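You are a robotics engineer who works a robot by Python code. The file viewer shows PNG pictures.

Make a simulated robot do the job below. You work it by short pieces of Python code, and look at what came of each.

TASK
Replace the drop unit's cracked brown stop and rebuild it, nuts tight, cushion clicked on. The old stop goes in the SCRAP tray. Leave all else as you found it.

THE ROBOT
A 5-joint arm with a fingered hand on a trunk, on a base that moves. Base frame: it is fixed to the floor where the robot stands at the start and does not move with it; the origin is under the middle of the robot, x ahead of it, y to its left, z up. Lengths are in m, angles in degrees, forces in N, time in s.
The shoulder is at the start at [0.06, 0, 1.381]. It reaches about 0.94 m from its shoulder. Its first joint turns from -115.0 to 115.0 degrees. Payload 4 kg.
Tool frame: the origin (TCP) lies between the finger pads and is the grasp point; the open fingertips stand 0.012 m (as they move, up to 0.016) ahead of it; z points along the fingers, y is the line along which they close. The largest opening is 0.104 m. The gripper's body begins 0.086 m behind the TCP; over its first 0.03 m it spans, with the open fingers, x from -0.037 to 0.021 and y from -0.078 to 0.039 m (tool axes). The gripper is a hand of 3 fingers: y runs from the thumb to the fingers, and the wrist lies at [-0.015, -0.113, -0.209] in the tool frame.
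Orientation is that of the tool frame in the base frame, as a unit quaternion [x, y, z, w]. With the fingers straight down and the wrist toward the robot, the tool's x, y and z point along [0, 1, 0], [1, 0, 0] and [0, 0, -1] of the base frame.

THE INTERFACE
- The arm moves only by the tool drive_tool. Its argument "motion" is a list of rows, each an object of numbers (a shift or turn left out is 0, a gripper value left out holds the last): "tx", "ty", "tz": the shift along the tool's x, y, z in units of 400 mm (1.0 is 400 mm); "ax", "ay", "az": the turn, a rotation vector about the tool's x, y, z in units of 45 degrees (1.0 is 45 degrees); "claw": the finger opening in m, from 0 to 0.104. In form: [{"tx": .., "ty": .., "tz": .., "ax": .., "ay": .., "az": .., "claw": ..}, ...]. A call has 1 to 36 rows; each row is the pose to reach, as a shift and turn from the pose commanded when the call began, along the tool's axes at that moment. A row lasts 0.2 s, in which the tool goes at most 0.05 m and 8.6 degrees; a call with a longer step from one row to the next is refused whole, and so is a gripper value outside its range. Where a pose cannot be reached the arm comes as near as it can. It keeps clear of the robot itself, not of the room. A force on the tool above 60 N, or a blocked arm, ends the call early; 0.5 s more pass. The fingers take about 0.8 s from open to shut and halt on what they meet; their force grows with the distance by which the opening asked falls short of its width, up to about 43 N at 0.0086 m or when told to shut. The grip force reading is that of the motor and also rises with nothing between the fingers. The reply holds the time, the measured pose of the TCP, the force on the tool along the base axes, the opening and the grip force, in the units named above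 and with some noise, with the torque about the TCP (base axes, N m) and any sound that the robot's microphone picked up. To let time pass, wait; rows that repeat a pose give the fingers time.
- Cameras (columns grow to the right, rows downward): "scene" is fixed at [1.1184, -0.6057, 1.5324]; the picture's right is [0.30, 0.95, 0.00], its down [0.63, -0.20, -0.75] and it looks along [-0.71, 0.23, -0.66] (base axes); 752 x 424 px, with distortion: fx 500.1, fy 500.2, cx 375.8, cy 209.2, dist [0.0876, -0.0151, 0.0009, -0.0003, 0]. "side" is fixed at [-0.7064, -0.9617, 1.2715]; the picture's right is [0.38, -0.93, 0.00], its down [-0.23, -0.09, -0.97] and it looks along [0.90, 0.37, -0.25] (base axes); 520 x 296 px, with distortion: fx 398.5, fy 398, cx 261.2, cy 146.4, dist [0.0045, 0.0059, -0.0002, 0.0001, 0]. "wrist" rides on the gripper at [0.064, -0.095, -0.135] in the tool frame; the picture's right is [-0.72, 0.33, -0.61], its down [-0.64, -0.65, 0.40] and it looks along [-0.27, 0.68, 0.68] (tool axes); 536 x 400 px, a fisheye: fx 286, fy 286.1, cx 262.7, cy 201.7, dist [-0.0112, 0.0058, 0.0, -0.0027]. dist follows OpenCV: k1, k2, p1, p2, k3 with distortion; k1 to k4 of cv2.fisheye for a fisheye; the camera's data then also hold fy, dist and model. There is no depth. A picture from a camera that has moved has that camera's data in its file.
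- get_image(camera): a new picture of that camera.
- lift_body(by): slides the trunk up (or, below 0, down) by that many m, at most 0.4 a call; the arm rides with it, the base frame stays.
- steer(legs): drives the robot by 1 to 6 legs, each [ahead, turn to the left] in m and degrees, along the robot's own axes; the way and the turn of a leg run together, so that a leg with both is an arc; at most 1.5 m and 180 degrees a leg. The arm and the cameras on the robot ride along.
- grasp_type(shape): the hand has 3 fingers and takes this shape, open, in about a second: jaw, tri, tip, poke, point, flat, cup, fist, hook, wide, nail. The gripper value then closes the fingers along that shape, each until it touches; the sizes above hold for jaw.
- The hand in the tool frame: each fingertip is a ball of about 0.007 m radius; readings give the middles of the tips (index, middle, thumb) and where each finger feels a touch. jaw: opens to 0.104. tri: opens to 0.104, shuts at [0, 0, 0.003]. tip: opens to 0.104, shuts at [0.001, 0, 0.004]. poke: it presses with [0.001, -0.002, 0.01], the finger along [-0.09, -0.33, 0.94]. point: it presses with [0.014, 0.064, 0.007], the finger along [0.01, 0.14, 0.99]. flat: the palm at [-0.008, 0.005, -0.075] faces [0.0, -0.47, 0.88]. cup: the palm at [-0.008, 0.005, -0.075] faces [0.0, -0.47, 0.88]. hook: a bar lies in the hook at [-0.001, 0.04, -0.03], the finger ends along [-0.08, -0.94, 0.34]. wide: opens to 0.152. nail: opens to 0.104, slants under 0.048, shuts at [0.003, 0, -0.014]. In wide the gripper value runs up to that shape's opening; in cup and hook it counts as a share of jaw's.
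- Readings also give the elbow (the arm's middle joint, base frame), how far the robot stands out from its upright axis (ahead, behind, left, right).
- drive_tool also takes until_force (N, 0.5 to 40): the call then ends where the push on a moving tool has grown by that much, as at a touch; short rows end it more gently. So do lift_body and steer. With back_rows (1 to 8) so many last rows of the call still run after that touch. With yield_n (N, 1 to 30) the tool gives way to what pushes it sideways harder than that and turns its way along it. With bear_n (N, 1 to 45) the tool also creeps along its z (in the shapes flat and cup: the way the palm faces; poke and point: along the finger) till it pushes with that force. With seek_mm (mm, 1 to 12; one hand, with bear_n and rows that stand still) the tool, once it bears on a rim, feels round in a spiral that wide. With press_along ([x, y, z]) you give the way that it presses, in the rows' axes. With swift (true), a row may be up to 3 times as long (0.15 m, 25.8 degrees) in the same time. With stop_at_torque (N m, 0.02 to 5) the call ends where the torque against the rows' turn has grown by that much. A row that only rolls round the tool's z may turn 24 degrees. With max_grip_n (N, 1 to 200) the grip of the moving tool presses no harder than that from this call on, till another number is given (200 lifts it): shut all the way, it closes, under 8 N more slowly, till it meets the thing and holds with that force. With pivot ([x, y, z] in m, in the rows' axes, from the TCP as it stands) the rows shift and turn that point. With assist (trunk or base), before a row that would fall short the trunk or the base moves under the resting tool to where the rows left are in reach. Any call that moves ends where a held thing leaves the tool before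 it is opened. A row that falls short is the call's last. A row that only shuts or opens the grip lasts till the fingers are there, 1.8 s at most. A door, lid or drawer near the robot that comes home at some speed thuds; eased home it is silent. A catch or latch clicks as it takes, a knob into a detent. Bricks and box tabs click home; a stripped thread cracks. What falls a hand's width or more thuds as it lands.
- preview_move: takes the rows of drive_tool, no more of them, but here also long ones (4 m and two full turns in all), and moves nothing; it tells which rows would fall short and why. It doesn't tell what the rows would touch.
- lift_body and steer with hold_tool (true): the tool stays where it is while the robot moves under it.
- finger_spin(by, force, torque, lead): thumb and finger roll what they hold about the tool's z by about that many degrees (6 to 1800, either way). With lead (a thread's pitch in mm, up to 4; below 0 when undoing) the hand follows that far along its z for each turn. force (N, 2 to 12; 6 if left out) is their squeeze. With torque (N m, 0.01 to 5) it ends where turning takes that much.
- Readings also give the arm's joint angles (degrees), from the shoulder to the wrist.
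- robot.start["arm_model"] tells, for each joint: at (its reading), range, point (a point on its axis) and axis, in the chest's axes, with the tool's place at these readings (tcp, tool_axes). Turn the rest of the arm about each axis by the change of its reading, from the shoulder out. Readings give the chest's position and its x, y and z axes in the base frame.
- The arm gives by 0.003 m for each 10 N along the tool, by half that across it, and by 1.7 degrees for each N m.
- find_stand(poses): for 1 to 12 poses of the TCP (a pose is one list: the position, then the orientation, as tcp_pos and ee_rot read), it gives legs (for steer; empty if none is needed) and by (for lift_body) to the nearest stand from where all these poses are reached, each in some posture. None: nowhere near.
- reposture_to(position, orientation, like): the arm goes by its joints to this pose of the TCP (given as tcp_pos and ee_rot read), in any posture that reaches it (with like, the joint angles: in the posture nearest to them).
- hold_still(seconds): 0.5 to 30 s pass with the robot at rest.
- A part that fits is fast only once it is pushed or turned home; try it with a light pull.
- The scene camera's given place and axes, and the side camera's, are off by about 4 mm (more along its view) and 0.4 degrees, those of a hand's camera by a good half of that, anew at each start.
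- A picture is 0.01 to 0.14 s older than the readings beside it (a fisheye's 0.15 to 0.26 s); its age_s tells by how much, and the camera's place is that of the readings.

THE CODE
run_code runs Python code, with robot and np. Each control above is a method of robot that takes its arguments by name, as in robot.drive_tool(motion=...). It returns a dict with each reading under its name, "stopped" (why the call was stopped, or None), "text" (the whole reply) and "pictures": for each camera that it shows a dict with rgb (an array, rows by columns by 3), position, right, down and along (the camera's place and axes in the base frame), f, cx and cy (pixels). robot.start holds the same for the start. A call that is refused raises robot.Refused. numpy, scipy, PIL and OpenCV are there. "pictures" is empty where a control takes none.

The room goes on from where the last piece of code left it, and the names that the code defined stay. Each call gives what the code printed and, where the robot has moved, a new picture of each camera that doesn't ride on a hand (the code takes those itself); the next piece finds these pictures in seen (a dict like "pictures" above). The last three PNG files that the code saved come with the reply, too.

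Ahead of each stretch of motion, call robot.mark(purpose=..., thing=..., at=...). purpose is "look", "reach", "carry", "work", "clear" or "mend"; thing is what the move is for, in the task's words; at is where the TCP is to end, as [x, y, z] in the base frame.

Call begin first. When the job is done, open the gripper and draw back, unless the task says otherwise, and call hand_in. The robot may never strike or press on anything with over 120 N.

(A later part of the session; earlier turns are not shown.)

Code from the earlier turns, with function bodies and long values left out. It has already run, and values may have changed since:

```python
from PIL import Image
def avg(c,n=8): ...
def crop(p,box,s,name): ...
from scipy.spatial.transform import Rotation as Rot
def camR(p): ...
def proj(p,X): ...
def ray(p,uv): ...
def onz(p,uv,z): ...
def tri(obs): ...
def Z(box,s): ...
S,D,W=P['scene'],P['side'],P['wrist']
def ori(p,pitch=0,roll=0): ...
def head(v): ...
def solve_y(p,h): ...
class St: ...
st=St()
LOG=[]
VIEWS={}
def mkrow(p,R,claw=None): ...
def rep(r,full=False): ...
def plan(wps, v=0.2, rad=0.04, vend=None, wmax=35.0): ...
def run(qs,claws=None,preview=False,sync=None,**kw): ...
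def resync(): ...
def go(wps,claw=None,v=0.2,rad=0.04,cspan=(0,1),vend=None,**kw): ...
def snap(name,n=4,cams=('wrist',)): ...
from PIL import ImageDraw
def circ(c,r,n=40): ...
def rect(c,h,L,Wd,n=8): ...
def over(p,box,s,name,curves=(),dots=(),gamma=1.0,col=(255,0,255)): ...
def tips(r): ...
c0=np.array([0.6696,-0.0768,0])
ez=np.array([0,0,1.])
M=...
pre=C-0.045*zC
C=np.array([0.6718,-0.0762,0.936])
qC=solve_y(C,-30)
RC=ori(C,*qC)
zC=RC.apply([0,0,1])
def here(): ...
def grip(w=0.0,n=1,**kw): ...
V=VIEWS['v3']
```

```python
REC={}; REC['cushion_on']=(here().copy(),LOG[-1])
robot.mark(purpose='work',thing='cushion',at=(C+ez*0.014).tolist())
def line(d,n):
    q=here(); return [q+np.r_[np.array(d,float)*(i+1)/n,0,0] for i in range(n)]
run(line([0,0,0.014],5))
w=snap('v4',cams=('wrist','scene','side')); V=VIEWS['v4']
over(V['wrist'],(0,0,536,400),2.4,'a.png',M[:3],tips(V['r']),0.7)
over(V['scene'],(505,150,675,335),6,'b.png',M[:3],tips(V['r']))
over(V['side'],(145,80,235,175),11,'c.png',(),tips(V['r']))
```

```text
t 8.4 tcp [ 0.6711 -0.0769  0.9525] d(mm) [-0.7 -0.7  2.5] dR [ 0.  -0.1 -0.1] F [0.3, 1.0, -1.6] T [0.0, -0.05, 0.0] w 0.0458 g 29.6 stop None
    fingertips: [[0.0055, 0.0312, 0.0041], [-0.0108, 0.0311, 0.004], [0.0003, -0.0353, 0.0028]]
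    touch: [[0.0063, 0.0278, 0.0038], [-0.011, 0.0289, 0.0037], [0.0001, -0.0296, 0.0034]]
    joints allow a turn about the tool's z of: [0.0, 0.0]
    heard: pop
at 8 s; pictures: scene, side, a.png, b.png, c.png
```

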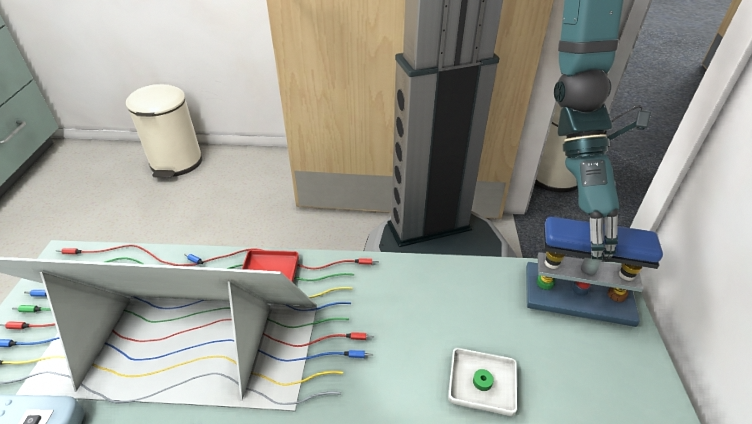

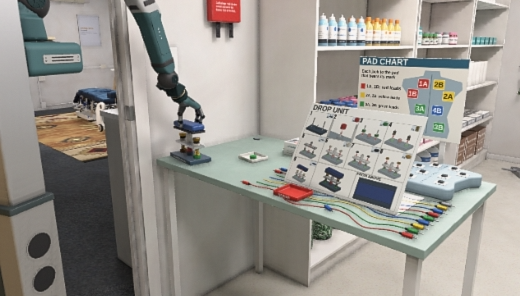

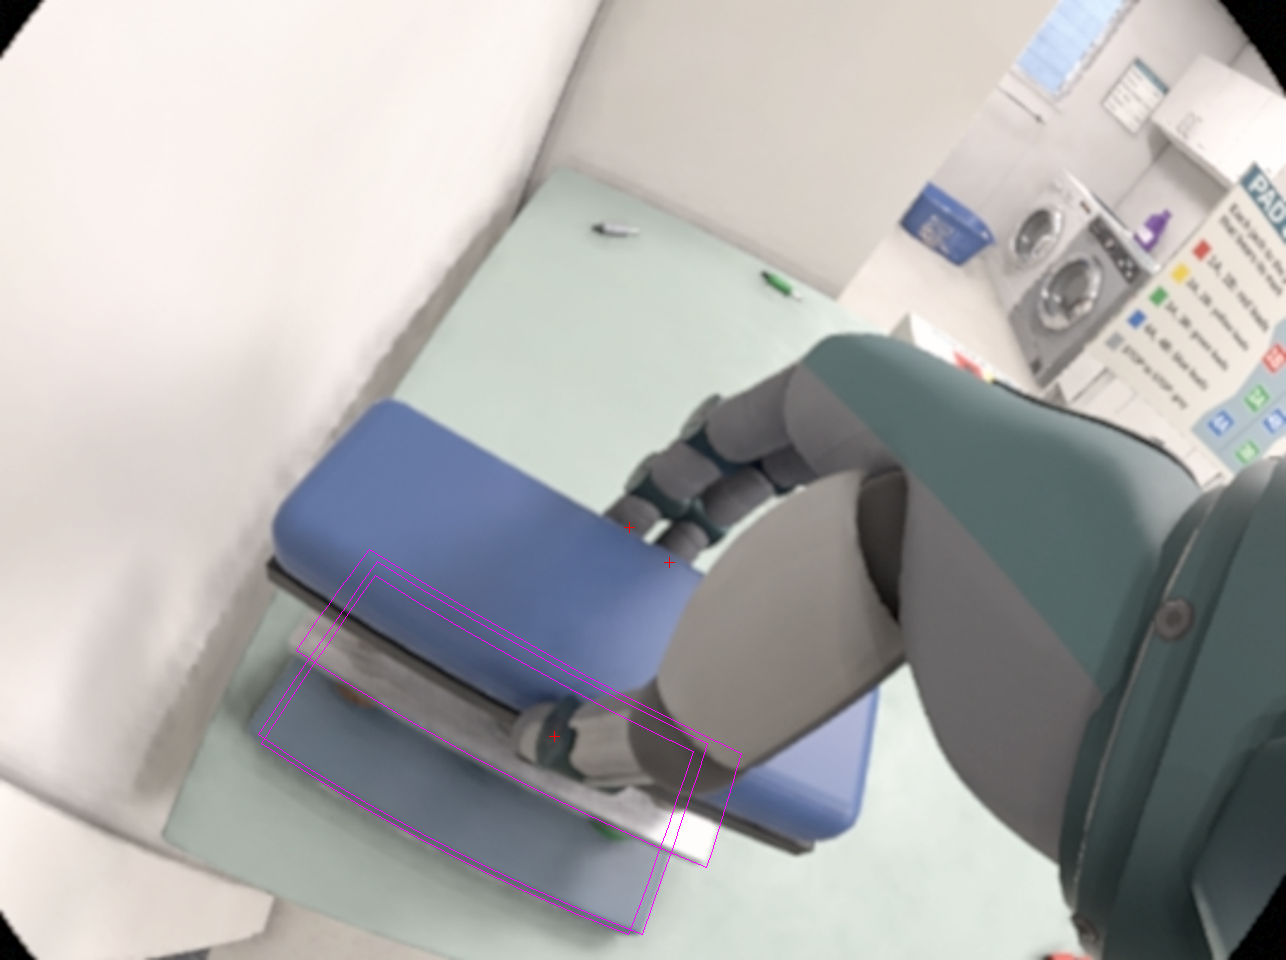

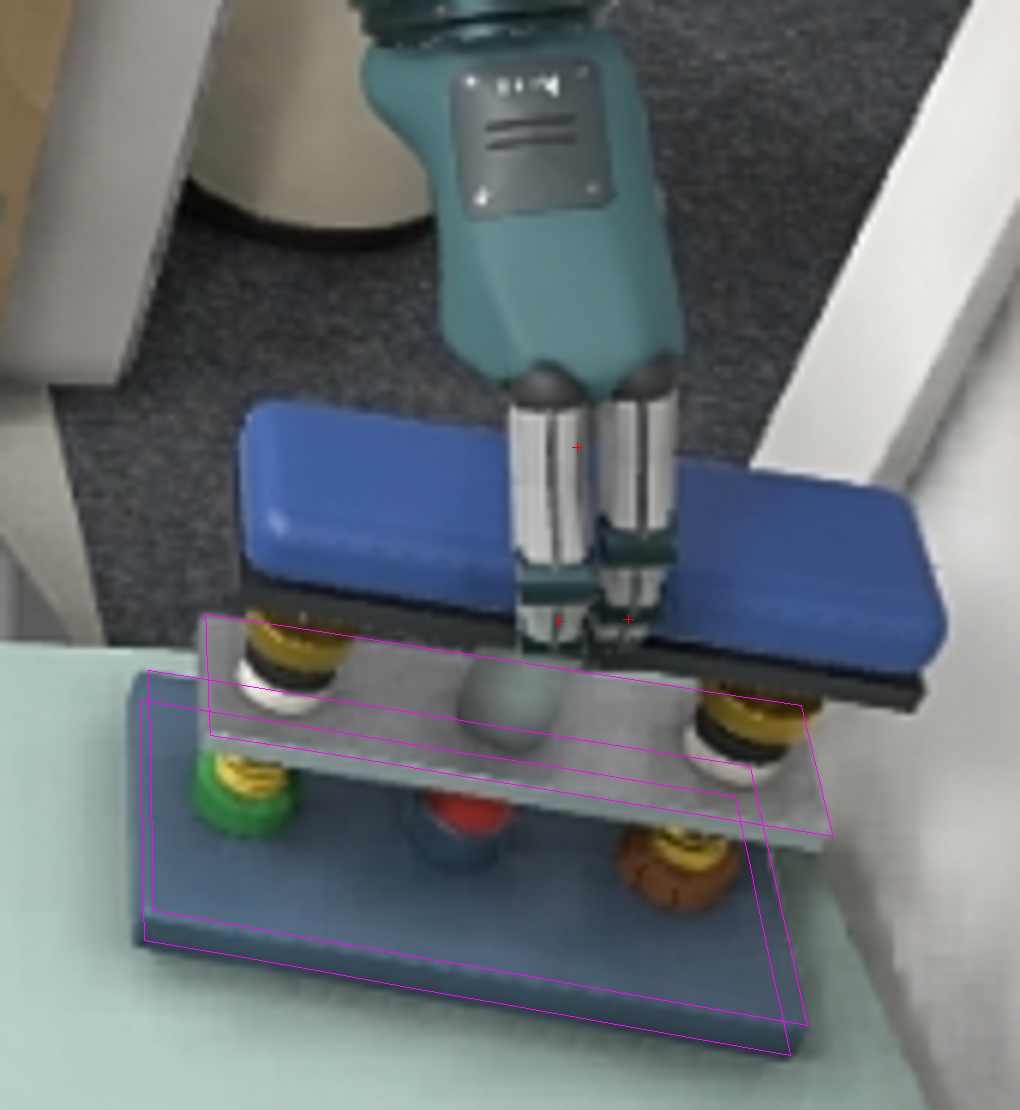

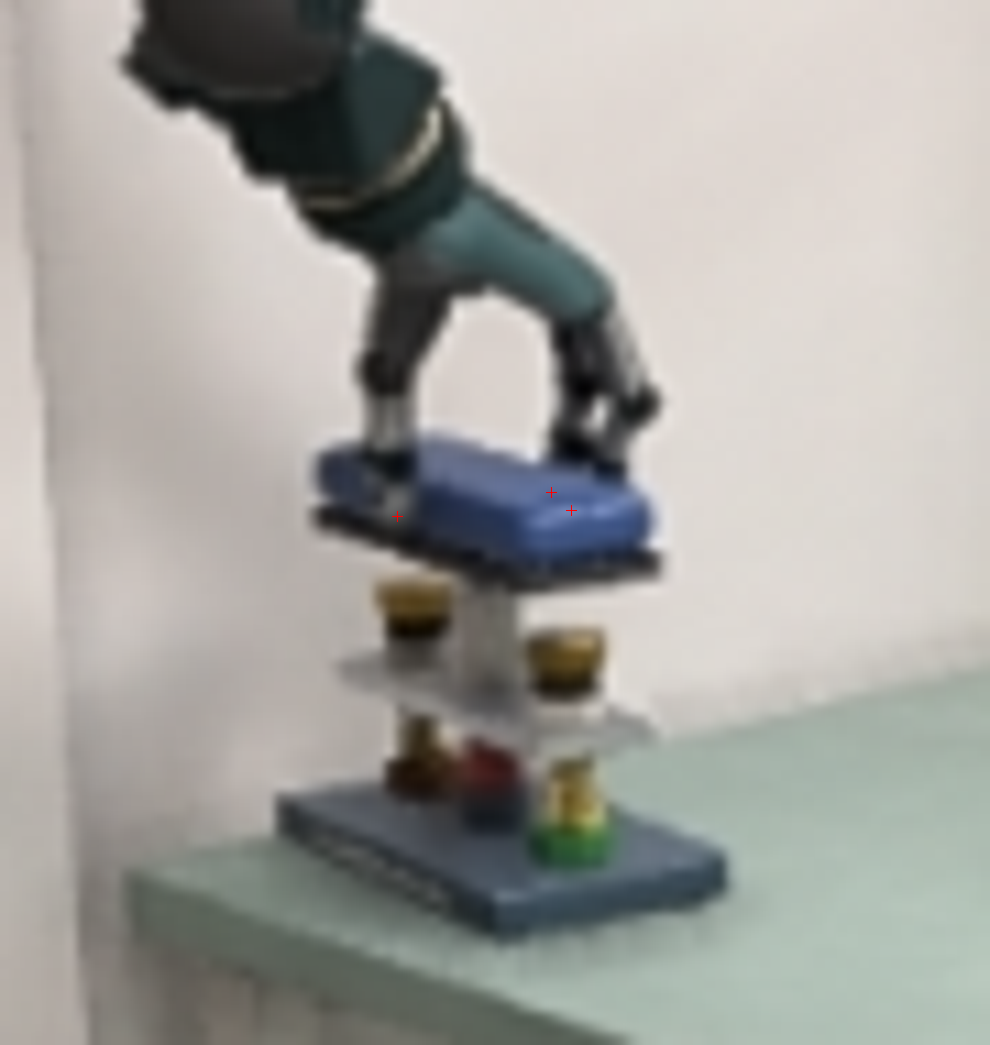

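```python
def pol(r,h,z=0): return np.array([0.06+r*np.cos(np.radians(h)),r*np.sin(np.radians(h)),z])
CT=pol(0.75,-10.0,0.825); print(CT)
robot.mark(purpose='carry',thing='cushion',at=CT.tolist())
go([[C[0],C[1],0.995],[CT[0],CT[1],0.99]],rad=0.025,v=0.15)
w=snap('v5',6,cams=('wrist','scene','side')); V=VIEWS['v5']
over(V['wrist'],(0,0,536,400),2.4,'a.png',(),(),0.7)
over(V['scene'],(515,215,675,335),8,'b.png')
over(V['side'],(160,85,260,175),11,'c.png')
```

```text
[ 0.7986 -0.1302  0.825 ]
t 10.5 tcp [ 0.7992 -0.1307  0.9902] d(mm) [ 0.6 -0.5  0.2] dR [-0.2  0.1  0.3] F [0.5, -0.4, -1.1] T [-0.02, 0.04, 0.02] w 0.0458 g 30.3 stop None
    fingertips: [[0.0055, 0.0312, 0.0041], [-0.0108, 0.0311, 0.004], [0.0003, -0.0353, 0.0028]]
    touch: [[0.0061, 0.0274, 0.0035], [-0.0108, 0.0282, 0.0039], [0.0001, -0.0304, 0.0026]]
    joints allow a turn about the tool's z of: [0.0, 0.0]
at 10 s; pictures: scene, side, a.png, b.png, c.png
```

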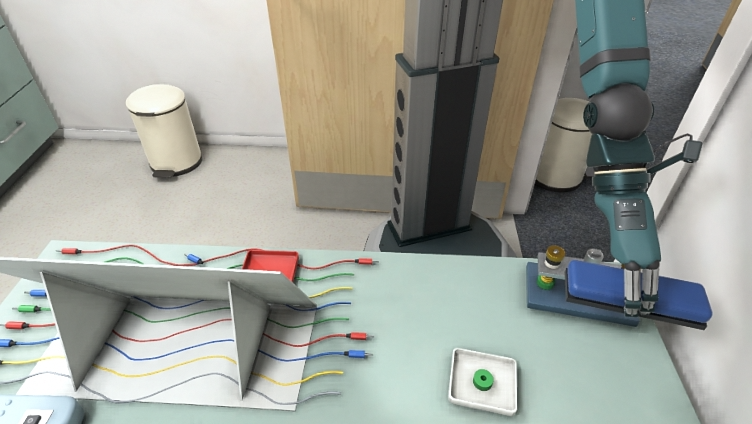

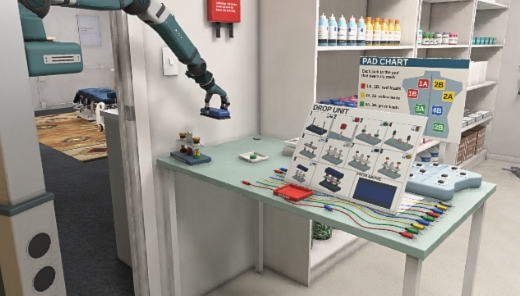

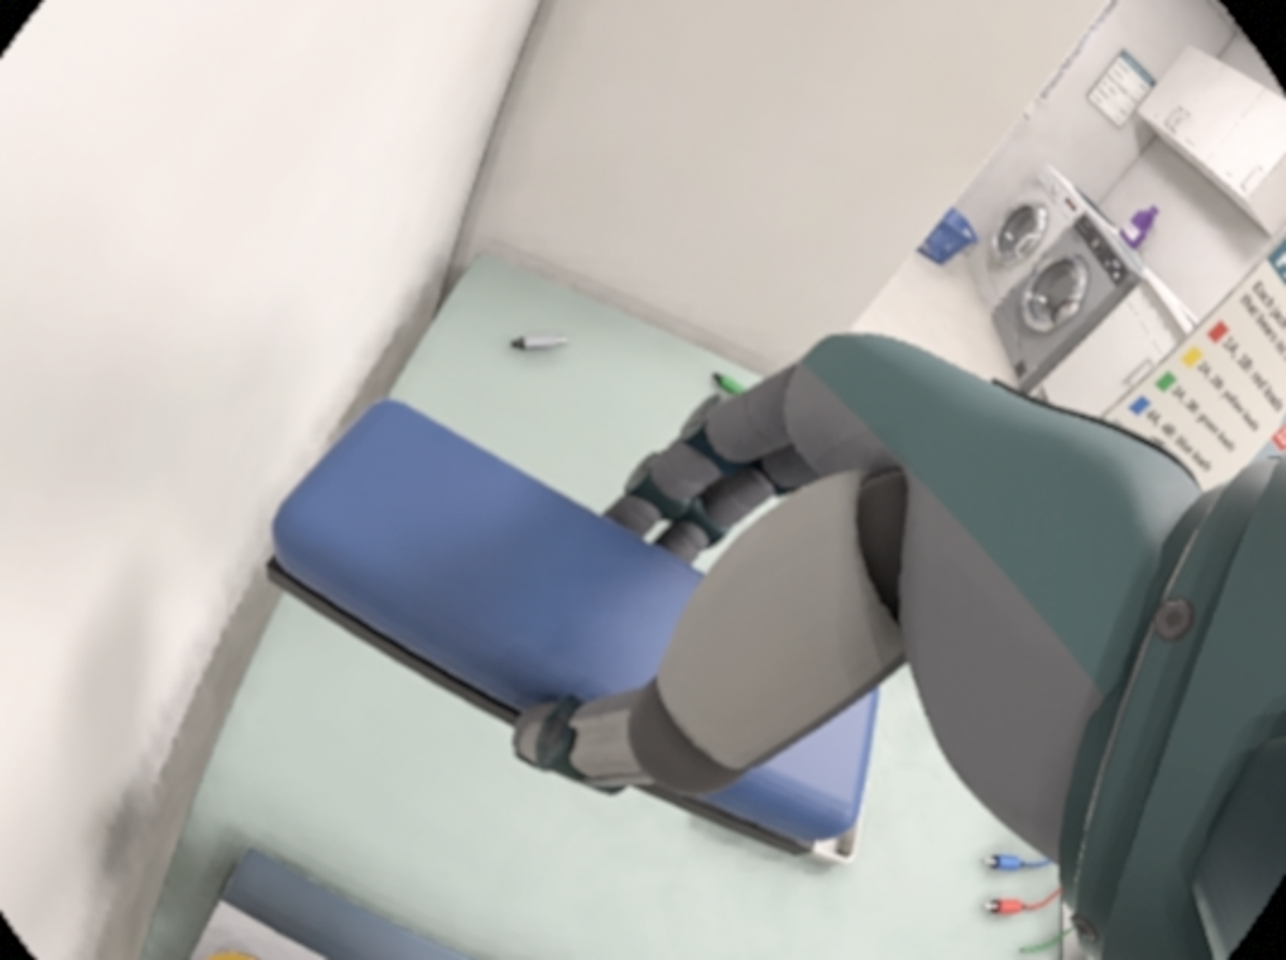

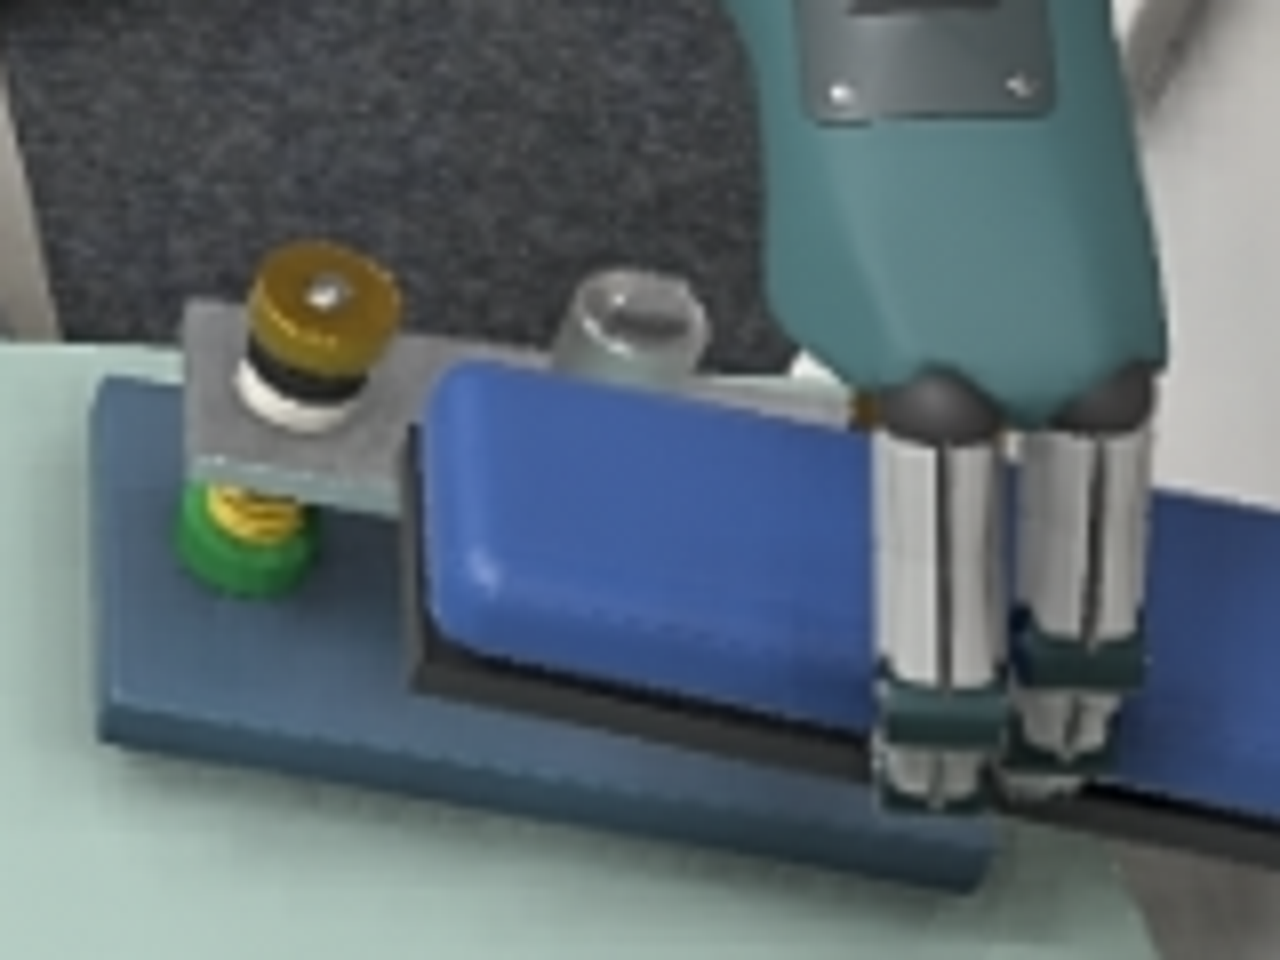

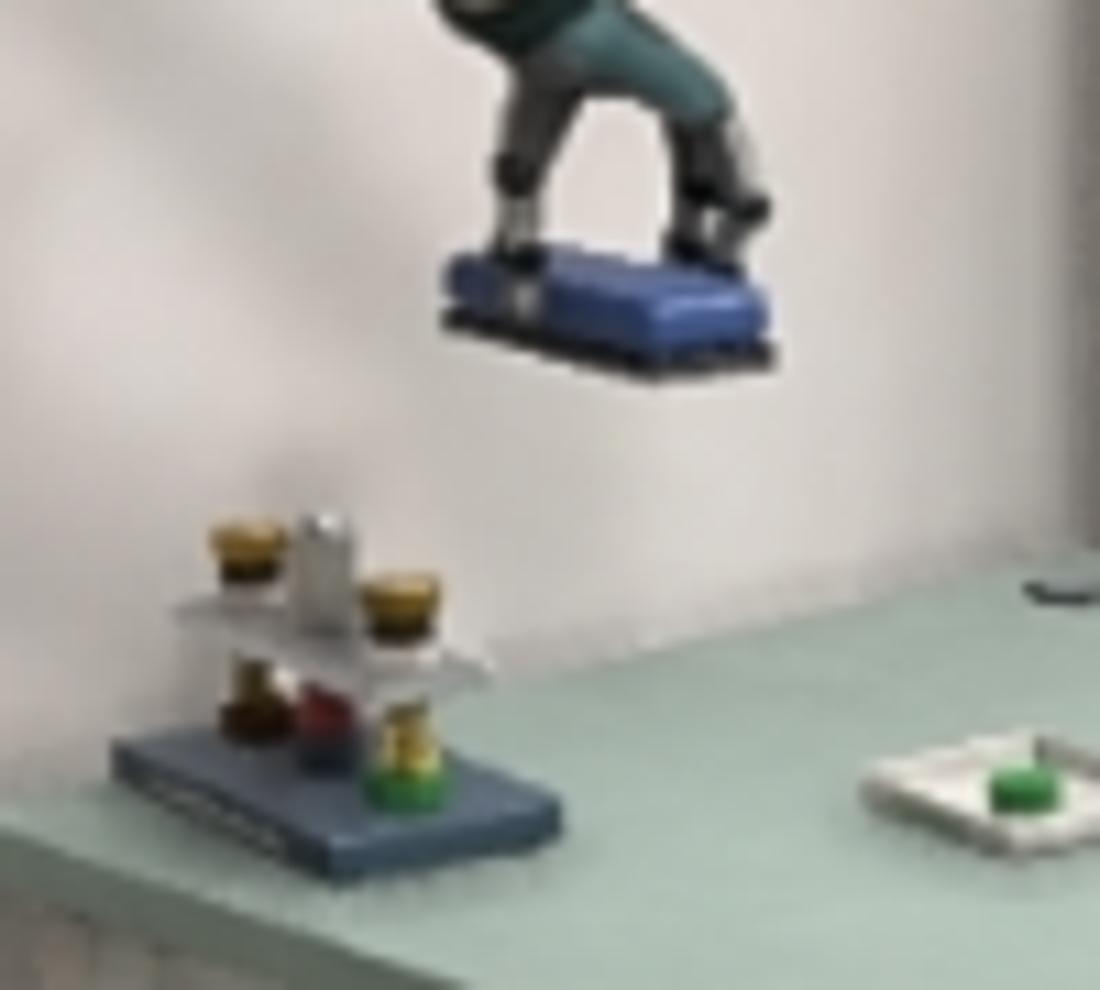

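```python
def trunk(by):
    r=robot.lift_body(by=by); st.p=st.p+ez*by; rep(r); print(r['chest position'],r['joint angles']); return r
trunk(-0.15)
z0=st.p[2]
r=run(line([0,0,-0.024],8),until_force=3)
print(r['text'])
w=snap('v6',4,cams=('wrist','scene','side')); V=VIEWS['v6']
over(V['wrist'],(0,0,536,400),2.4,'a.png',(),(),0.7)
over(V['scene'],(515,215,715,400),6,'b.png',(),tips(V['r']))
```

```text
t 12.9 tcp [ 0.7988 -0.1306  0.8399] d(mm) [ 0.2 -0.4 -0.1] dR [-0.2  0.1  0.2] F [-0.3, -0.3, -1.3] T [0.01, -0.01, -0.01] w 0.0458 g 29.8 stop None
    fingertips: [[0.0055, 0.0312, 0.0041], [-0.0108, 0.0311, 0.004], [0.0003, -0.0353, 0.0028]]
    touch: [[0.006, 0.0283, 0.0045], [-0.0106, 0.0282, 0.0044], [0.0006, -0.0295, 0.0029]]
[0.0002, -0.0003, 1.2324] [12.2, 78.9, 0.0, 55.9, 0.0, 5.3, 25.3]
t 15.0 tcp [ 0.7994 -0.1291  0.8244] d(mm) [0.8 1.1 8.4] dR [-0.2  0.1  0.2] F [-0.1, 0.4, 0.6] T [0.07, -0.01, -0.03] w 0.0457 g 30.0 stop stopped in row 8: the force on the tool changed by as much as was asked; the commanded pose now lies on the row's line, as far along as the tool got
    fingertips: [[0.0055, 0.0312, 0.0041], [-0.0108, 0.0311, 0.004], [0.0003, -0.0353, 0.0028]]
    touch: [[0.0065, 0.0284, 0.0039], [-0.0105, 0.0285, 0.0042], [0.0, -0.0302, 0.0028]]
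    joints allow a turn about the tool's z of: [0.0, 0.0]
    stopped in row 8: the force on the tool changed by as much as was asked; the commanded pose now lies on the row's line, as far along as the tool got
t: 15.0
tcp_pos: [0.7994, -0.1291, 0.8244]
ee_rot: [0.867, 0.478, 0.121, -0.067]
wrist_force: [-0.1, 0.4, 0.6]
torque: [0.07, -0.01, -0.03]
gripper_width: 0.0457
grasp_force: 30.0
shape: jaw
fingertips: [[0.0055, 0.0312, 0.0041], [-0.0108, 0.0311, 0.004], [0.0003, -0.0353, 0.0028]]
touch: [[0.0065, 0.0284, 0.0039], [-0.0105, 0.0285, 0.0042], [0.0, -0.0302, 0.0028]]
joint angles: [12.1, 81.4, 0.0, 53.6, 0.0, 5.2, 25.4]
elbow: [0.3923, -0.0719, 1.2461]
joints allow a turn about the tool's z of: [0.0, 0.0]
trunk travel left (down, up): [-0.745, 0.245]
robot x, y, heading: [0.0004, 0.0051, 0.1]
stands out: [0.849, 0.286, 0.326, 0.326]
chest position: [0.0, -0.0003, 1.2324]
chest axes: [[1.0, 0.0, 0.0], [0.0, 1.0, 0.0], [0.0, 0.0, 1.0]]
stopped in row 8: the force on the tool changed by as much as was asked; the commanded pose now lies on the row's line, as far along as the tool got
at 15 s; pictures: scene, side, a.png, b.png
```

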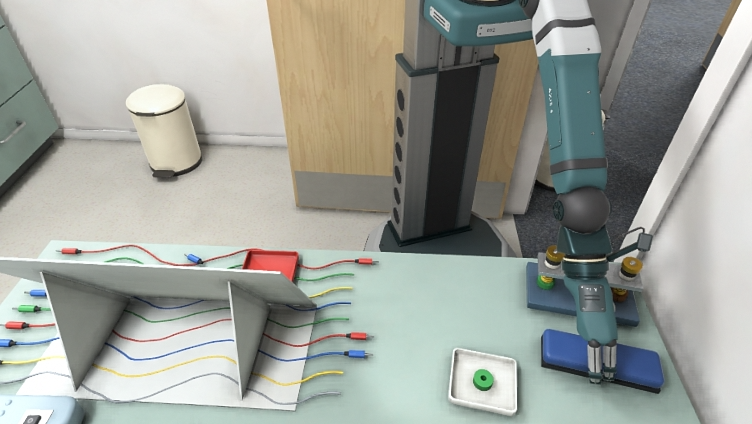

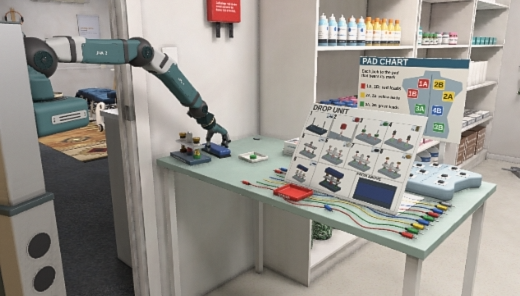

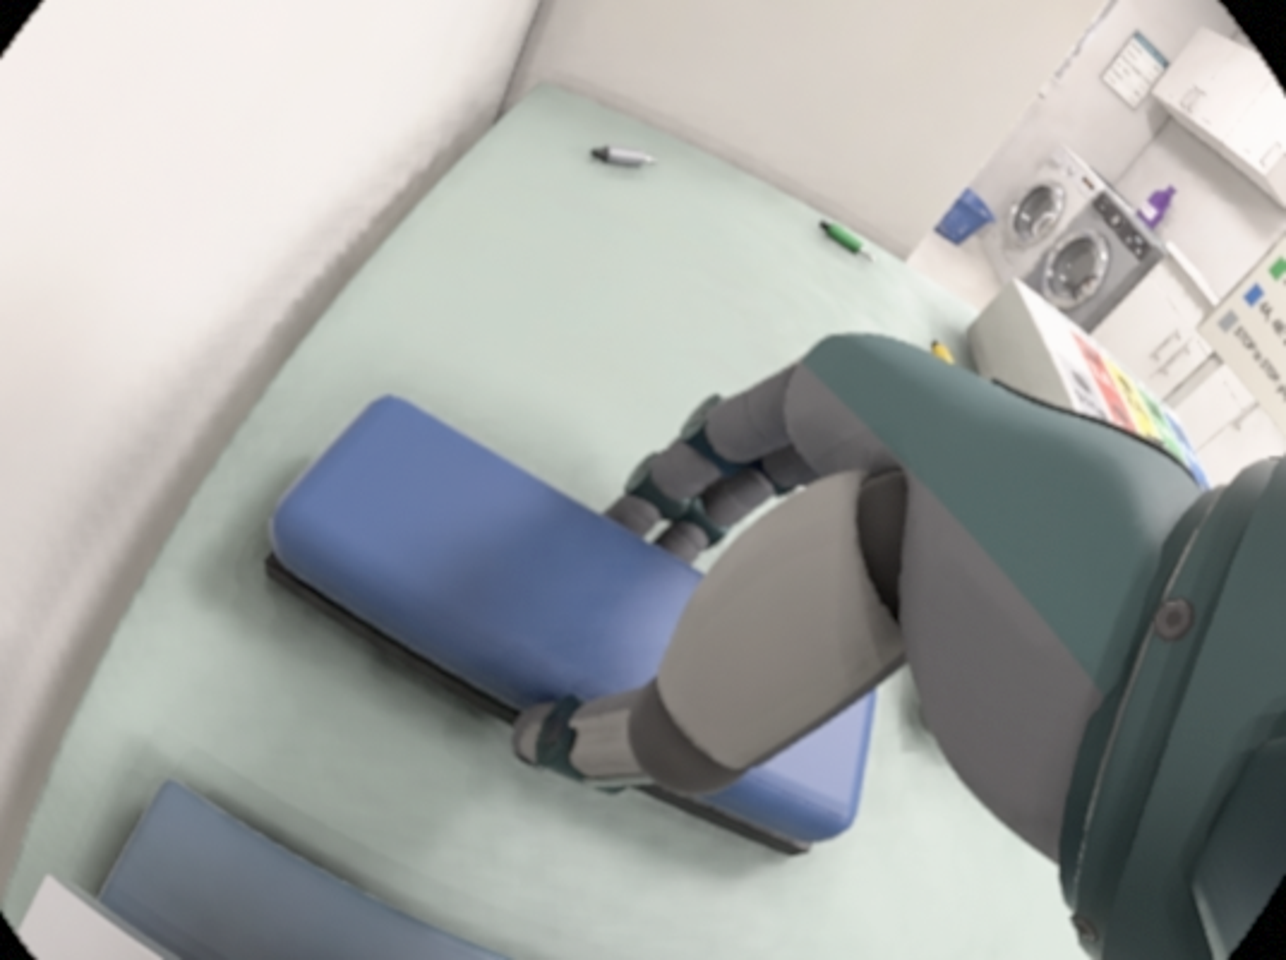

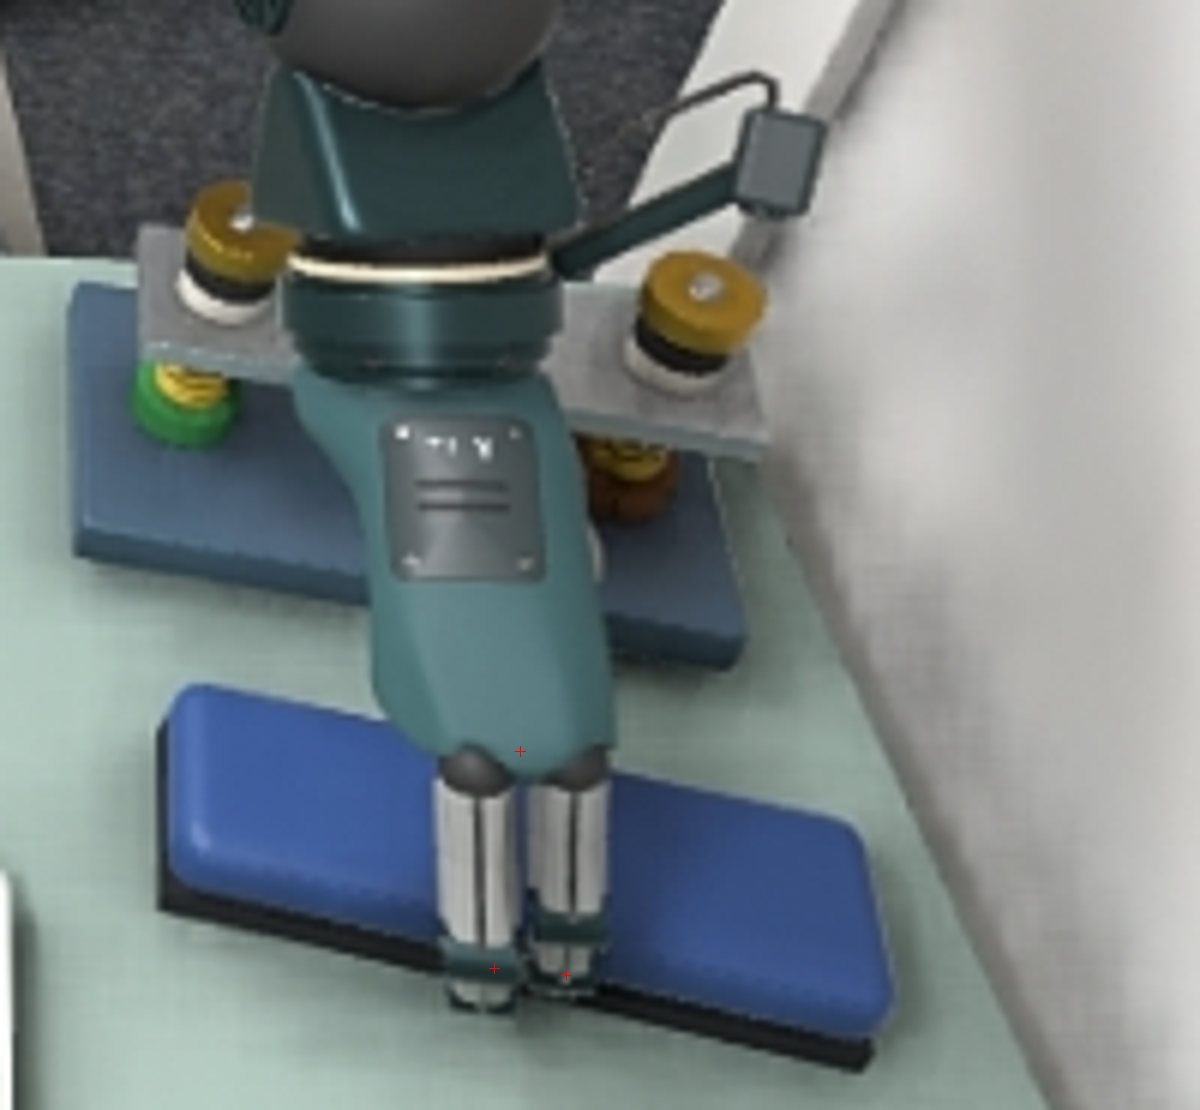

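```python
st.p=np.array([CT[0],CT[1],0.8243]); st.R=ori(st.p,*st.pr)
REC['cushion_table']=(here().copy(),LOG[-1])
def resync(vertical=True):
    r=st.r; m=np.array(r['tcp_pos'],float)
    if vertical: st.p=np.r_[st.p[:2],m[2]]
    else: st.p=m
    st.R=ori(st.p,*st.pr)
z5s=Z((515,215),8); z5d=Z((160,85),11); z6s=Z((515,215),6)
print(tri([(S,z5s(326,290)),(D,z5d(402,583))]),tri([(S,z6s(706,287)),(D,z5d(250,528))]),tri([(S,z5s(640,318)),(D,z5d(325,518))]))
PG=np.array([0.6415,-0.1275,0]); PB=np.array([0.7015,-0.0235,0])
robot.mark(purpose='clear',thing='cushion',at=[CT[0],CT[1],0.87])
grip(0.08)
robot.mark(purpose='reach',thing='nut',at=(PG+ez*0.905).tolist())
go([(st.p+ez*0.06,st.pr),([0.765,-0.13,0.985],st.pr*0.5),(PG+ez*0.975,[0,0])],rad=[0.03,0.06])
r=robot.grasp_type(shape='tip'); st.claw=0.104; rep(r)
w=snap('v7',6,cams=('wrist','scene','side')); V=VIEWS['v7']
over(V['wrist'],(0,0,536,400),2.4,'a.png',(),tips(V['r']),0.7)
over(V['scene'],(515,185,675,335),7,'b.png',(),tips(V['r']))
over(V['side'],(145,80,235,175),11,'c.png',(),tips(V['r']))
```

```text
(array([ 0.6399, -0.1308,  0.9089]), [[0.7, -0.9], [0.3, 0.3]]) (array([ 0.6996, -0.0268,  0.9088]), [[0.7, -0.9], [0.3, 0.3]]) (array([ 0.6728, -0.0801,  0.9207]), [[1.7, -2.1], [0.8, 0.8]])
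t 16.2 tcp [ 0.7993 -0.1295  0.824 ] d(mm) [ 0.7  0.7 -0.3] dR [-0.3  0.1  0.4] F [0.0, 0.3, 0.1] T [0.0, -0.03, 0.01] w 0.0823 g 0.0 stop None
    mean force: [0.1, 0.18, 0.02]
    fingertips: [[0.0062, 0.0469, 0.0037], [-0.0114, 0.0468, 0.0041], [0.0006, -0.049, 0.0026]]
    joints allow a turn about the tool's z of: [0.0, 0.0]
t 18.8 tcp [ 0.6421 -0.1297  0.9751] d(mm) [ 0.6 -2.2  0.1] dR [ 0.1 -0.1 -0.3] F [-0.7, -0.3, 0.1] T [0.0, -0.02, -0.03] w 0.0799 g 0.0 stop None
    fingertips: [[0.0062, 0.0469, 0.0037], [-0.0114, 0.0468, 0.0041], [0.0003, -0.0481, 0.0031]]
    joints allow a turn about the tool's z of: [0.0, 0.0]
t 19.7 tcp [ 0.6423 -0.1298  0.9748] d(mm) [ 0.8 -2.3 -0.2] dR [ 0.2 -0.  -0.3] F [0.7, 0.6, 0.2] T [-0.01, -0.01, 0.06] w 0.1029 g 0.1 stop None
    fingertips: [[-0.001, 0.0578, 0.0026], [-0.0086, -0.003, -0.0455], [0.0009, -0.0589, 0.002]]
at 20 s; pictures: scene, side, a.png, b.png, c.png
```

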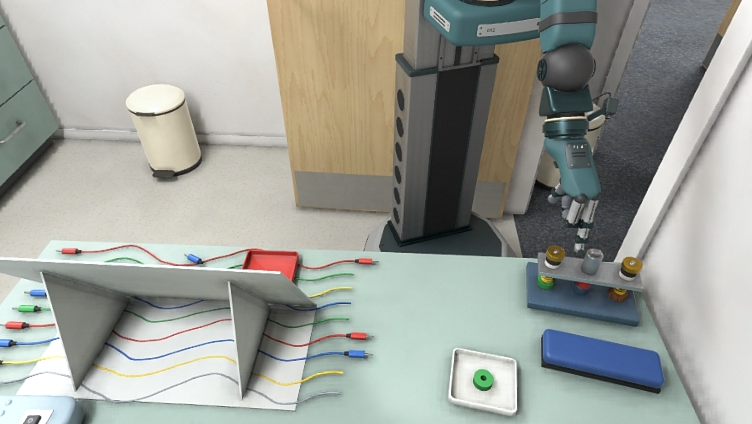

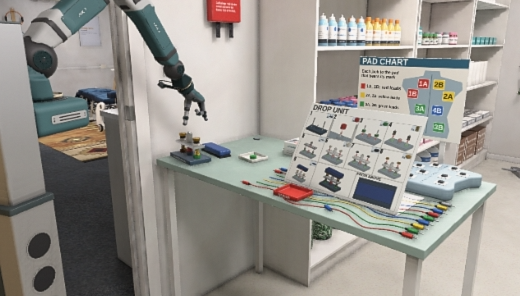

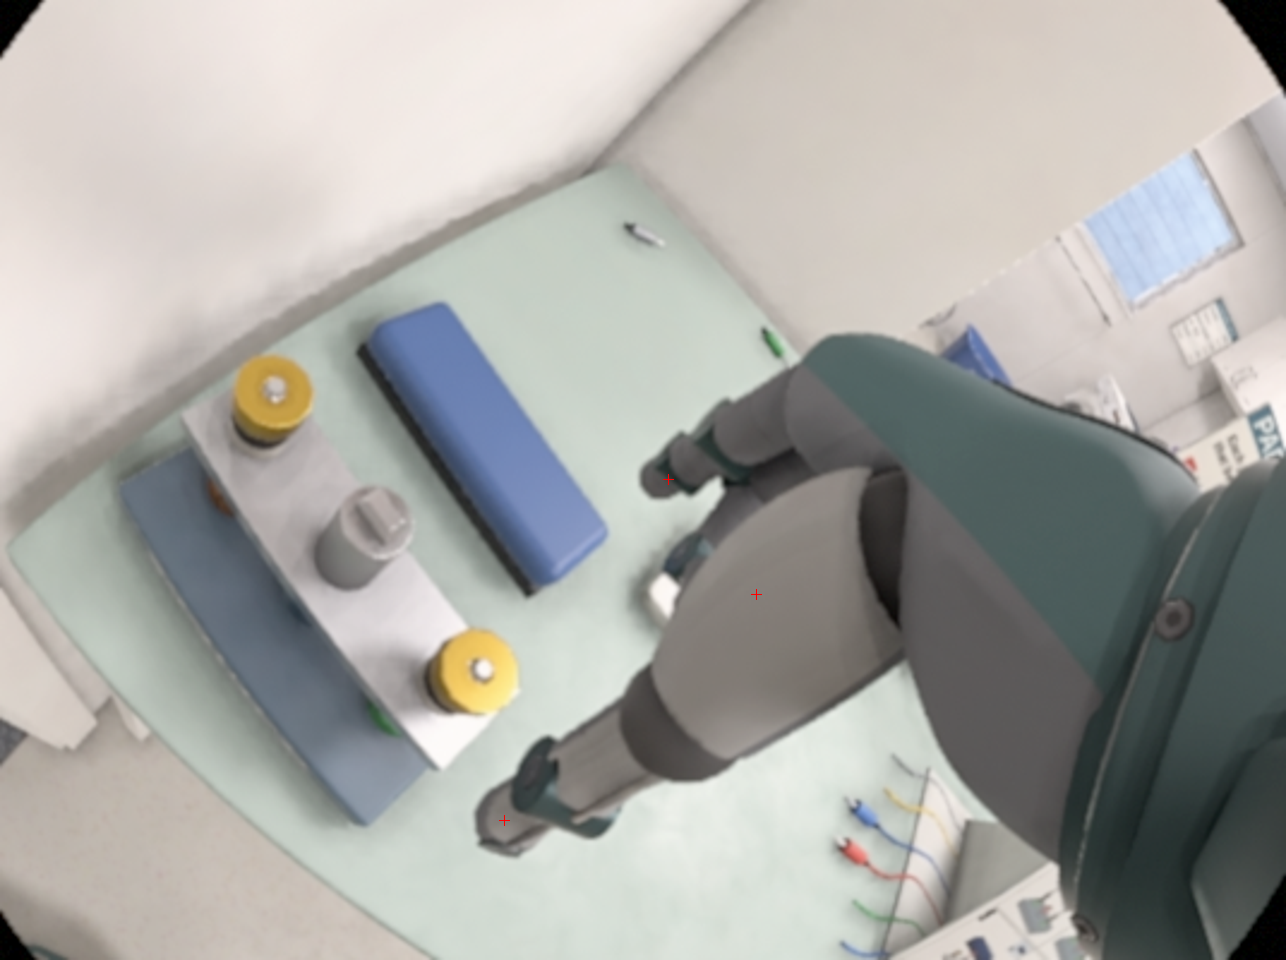

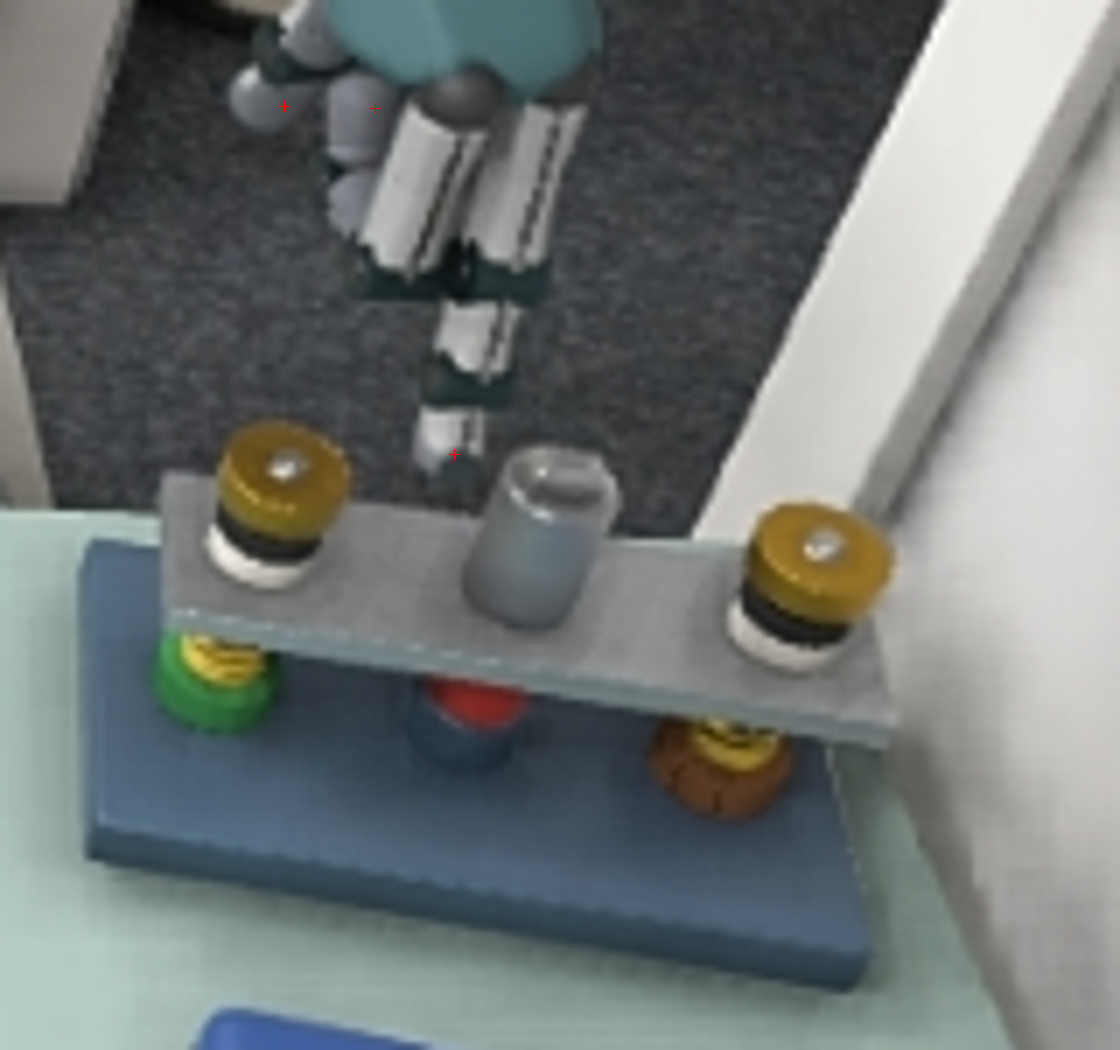

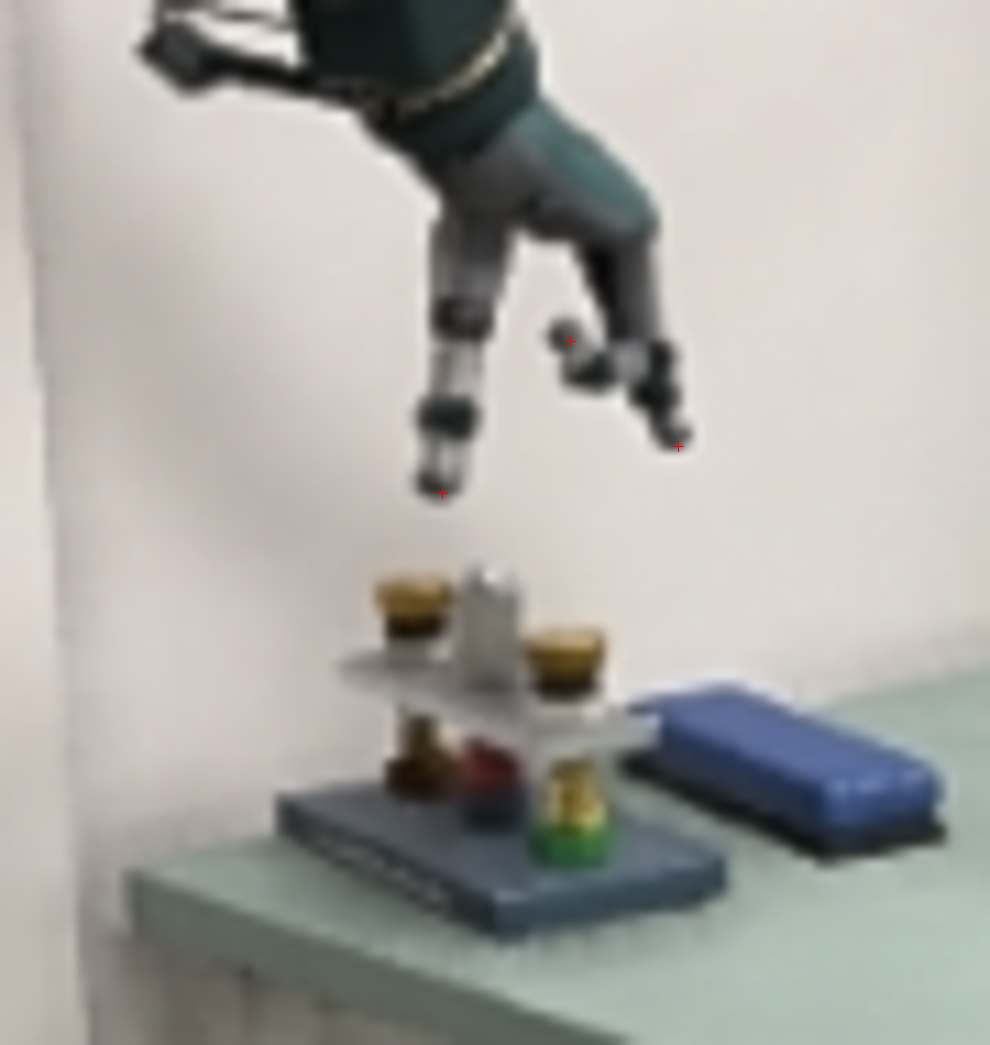

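```python
from scipy.ndimage import map_coordinates, gaussian_filter
from matplotlib.path import Path as MPath
```

```text
Traceback (most recent call last):
  File "code15", line 3, in <module>
    from matplotlib.path import Path as MPath
ModuleNotFoundError: No module named 'matplotlib'
at 20 s; pictures: none, as the robot has not moved
```

```python
V=VIEWS['v7']; V['scene']=avg('scene',12); V['wrist']=avg('wrist',12); V['side']=avg('side',12)
over(V['wrist'],(40,135,230,355),5,'a.png',gamma=0.8)
over(V['scene'],(525,238,650,310),10,'b.png',gamma=0.8)
print(V['wrist']['position'],V['r']['tcp_pos'],V['r']['ee_rot'])
for k,V in VIEWS.items():
    r=V['r']; Rm=Rot.from_quat(r['ee_rot']); w=V['wrist']
    print(k,Rm.inv().apply(w['position']-np.array(r['tcp_pos'])),Rm.inv().apply(w['along']),Rm.inv().apply(w['right']))
```

```text
[ 0.5662 -0.0451  1.1112] [0.6423, -0.1298, 0.9748] [0.789, 0.615, 0.001, -0.001]
start [ 0.0633 -0.0955 -0.1355] [-0.2665  0.6848  0.6782] [-0.7224  0.324  -0.6109]
v1 [ 0.0635 -0.0954 -0.1351] [-0.2665  0.6844  0.6786] [-0.7196  0.3272 -0.6126]
v2 [ 0.0626 -0.0945 -0.1371] [-0.2667  0.6855  0.6775] [-0.7195  0.3261 -0.6131]
v3 [ 0.0637 -0.095  -0.1352] [-0.2659  0.6846  0.6786] [-0.7189  0.3282 -0.6127]
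v4 [ 0.0654 -0.0952 -0.1343] [-0.268   0.6848  0.6777] [-0.719   0.326  -0.6138]
v5 [ 0.065  -0.0966 -0.1353] [-0.2684  0.6836  0.6787] [-0.72    0.3258 -0.6129]
v6 [ 0.0629 -0.0955 -0.1357] [-0.2657  0.684   0.6792] [-0.7199  0.3277 -0.6118]
v7 [ 0.0639 -0.0945 -0.1362] [-0.2677  0.683   0.6796] [-0.7188  0.3281 -0.6128]
at 20 s; pictures: a.png, b.png
```

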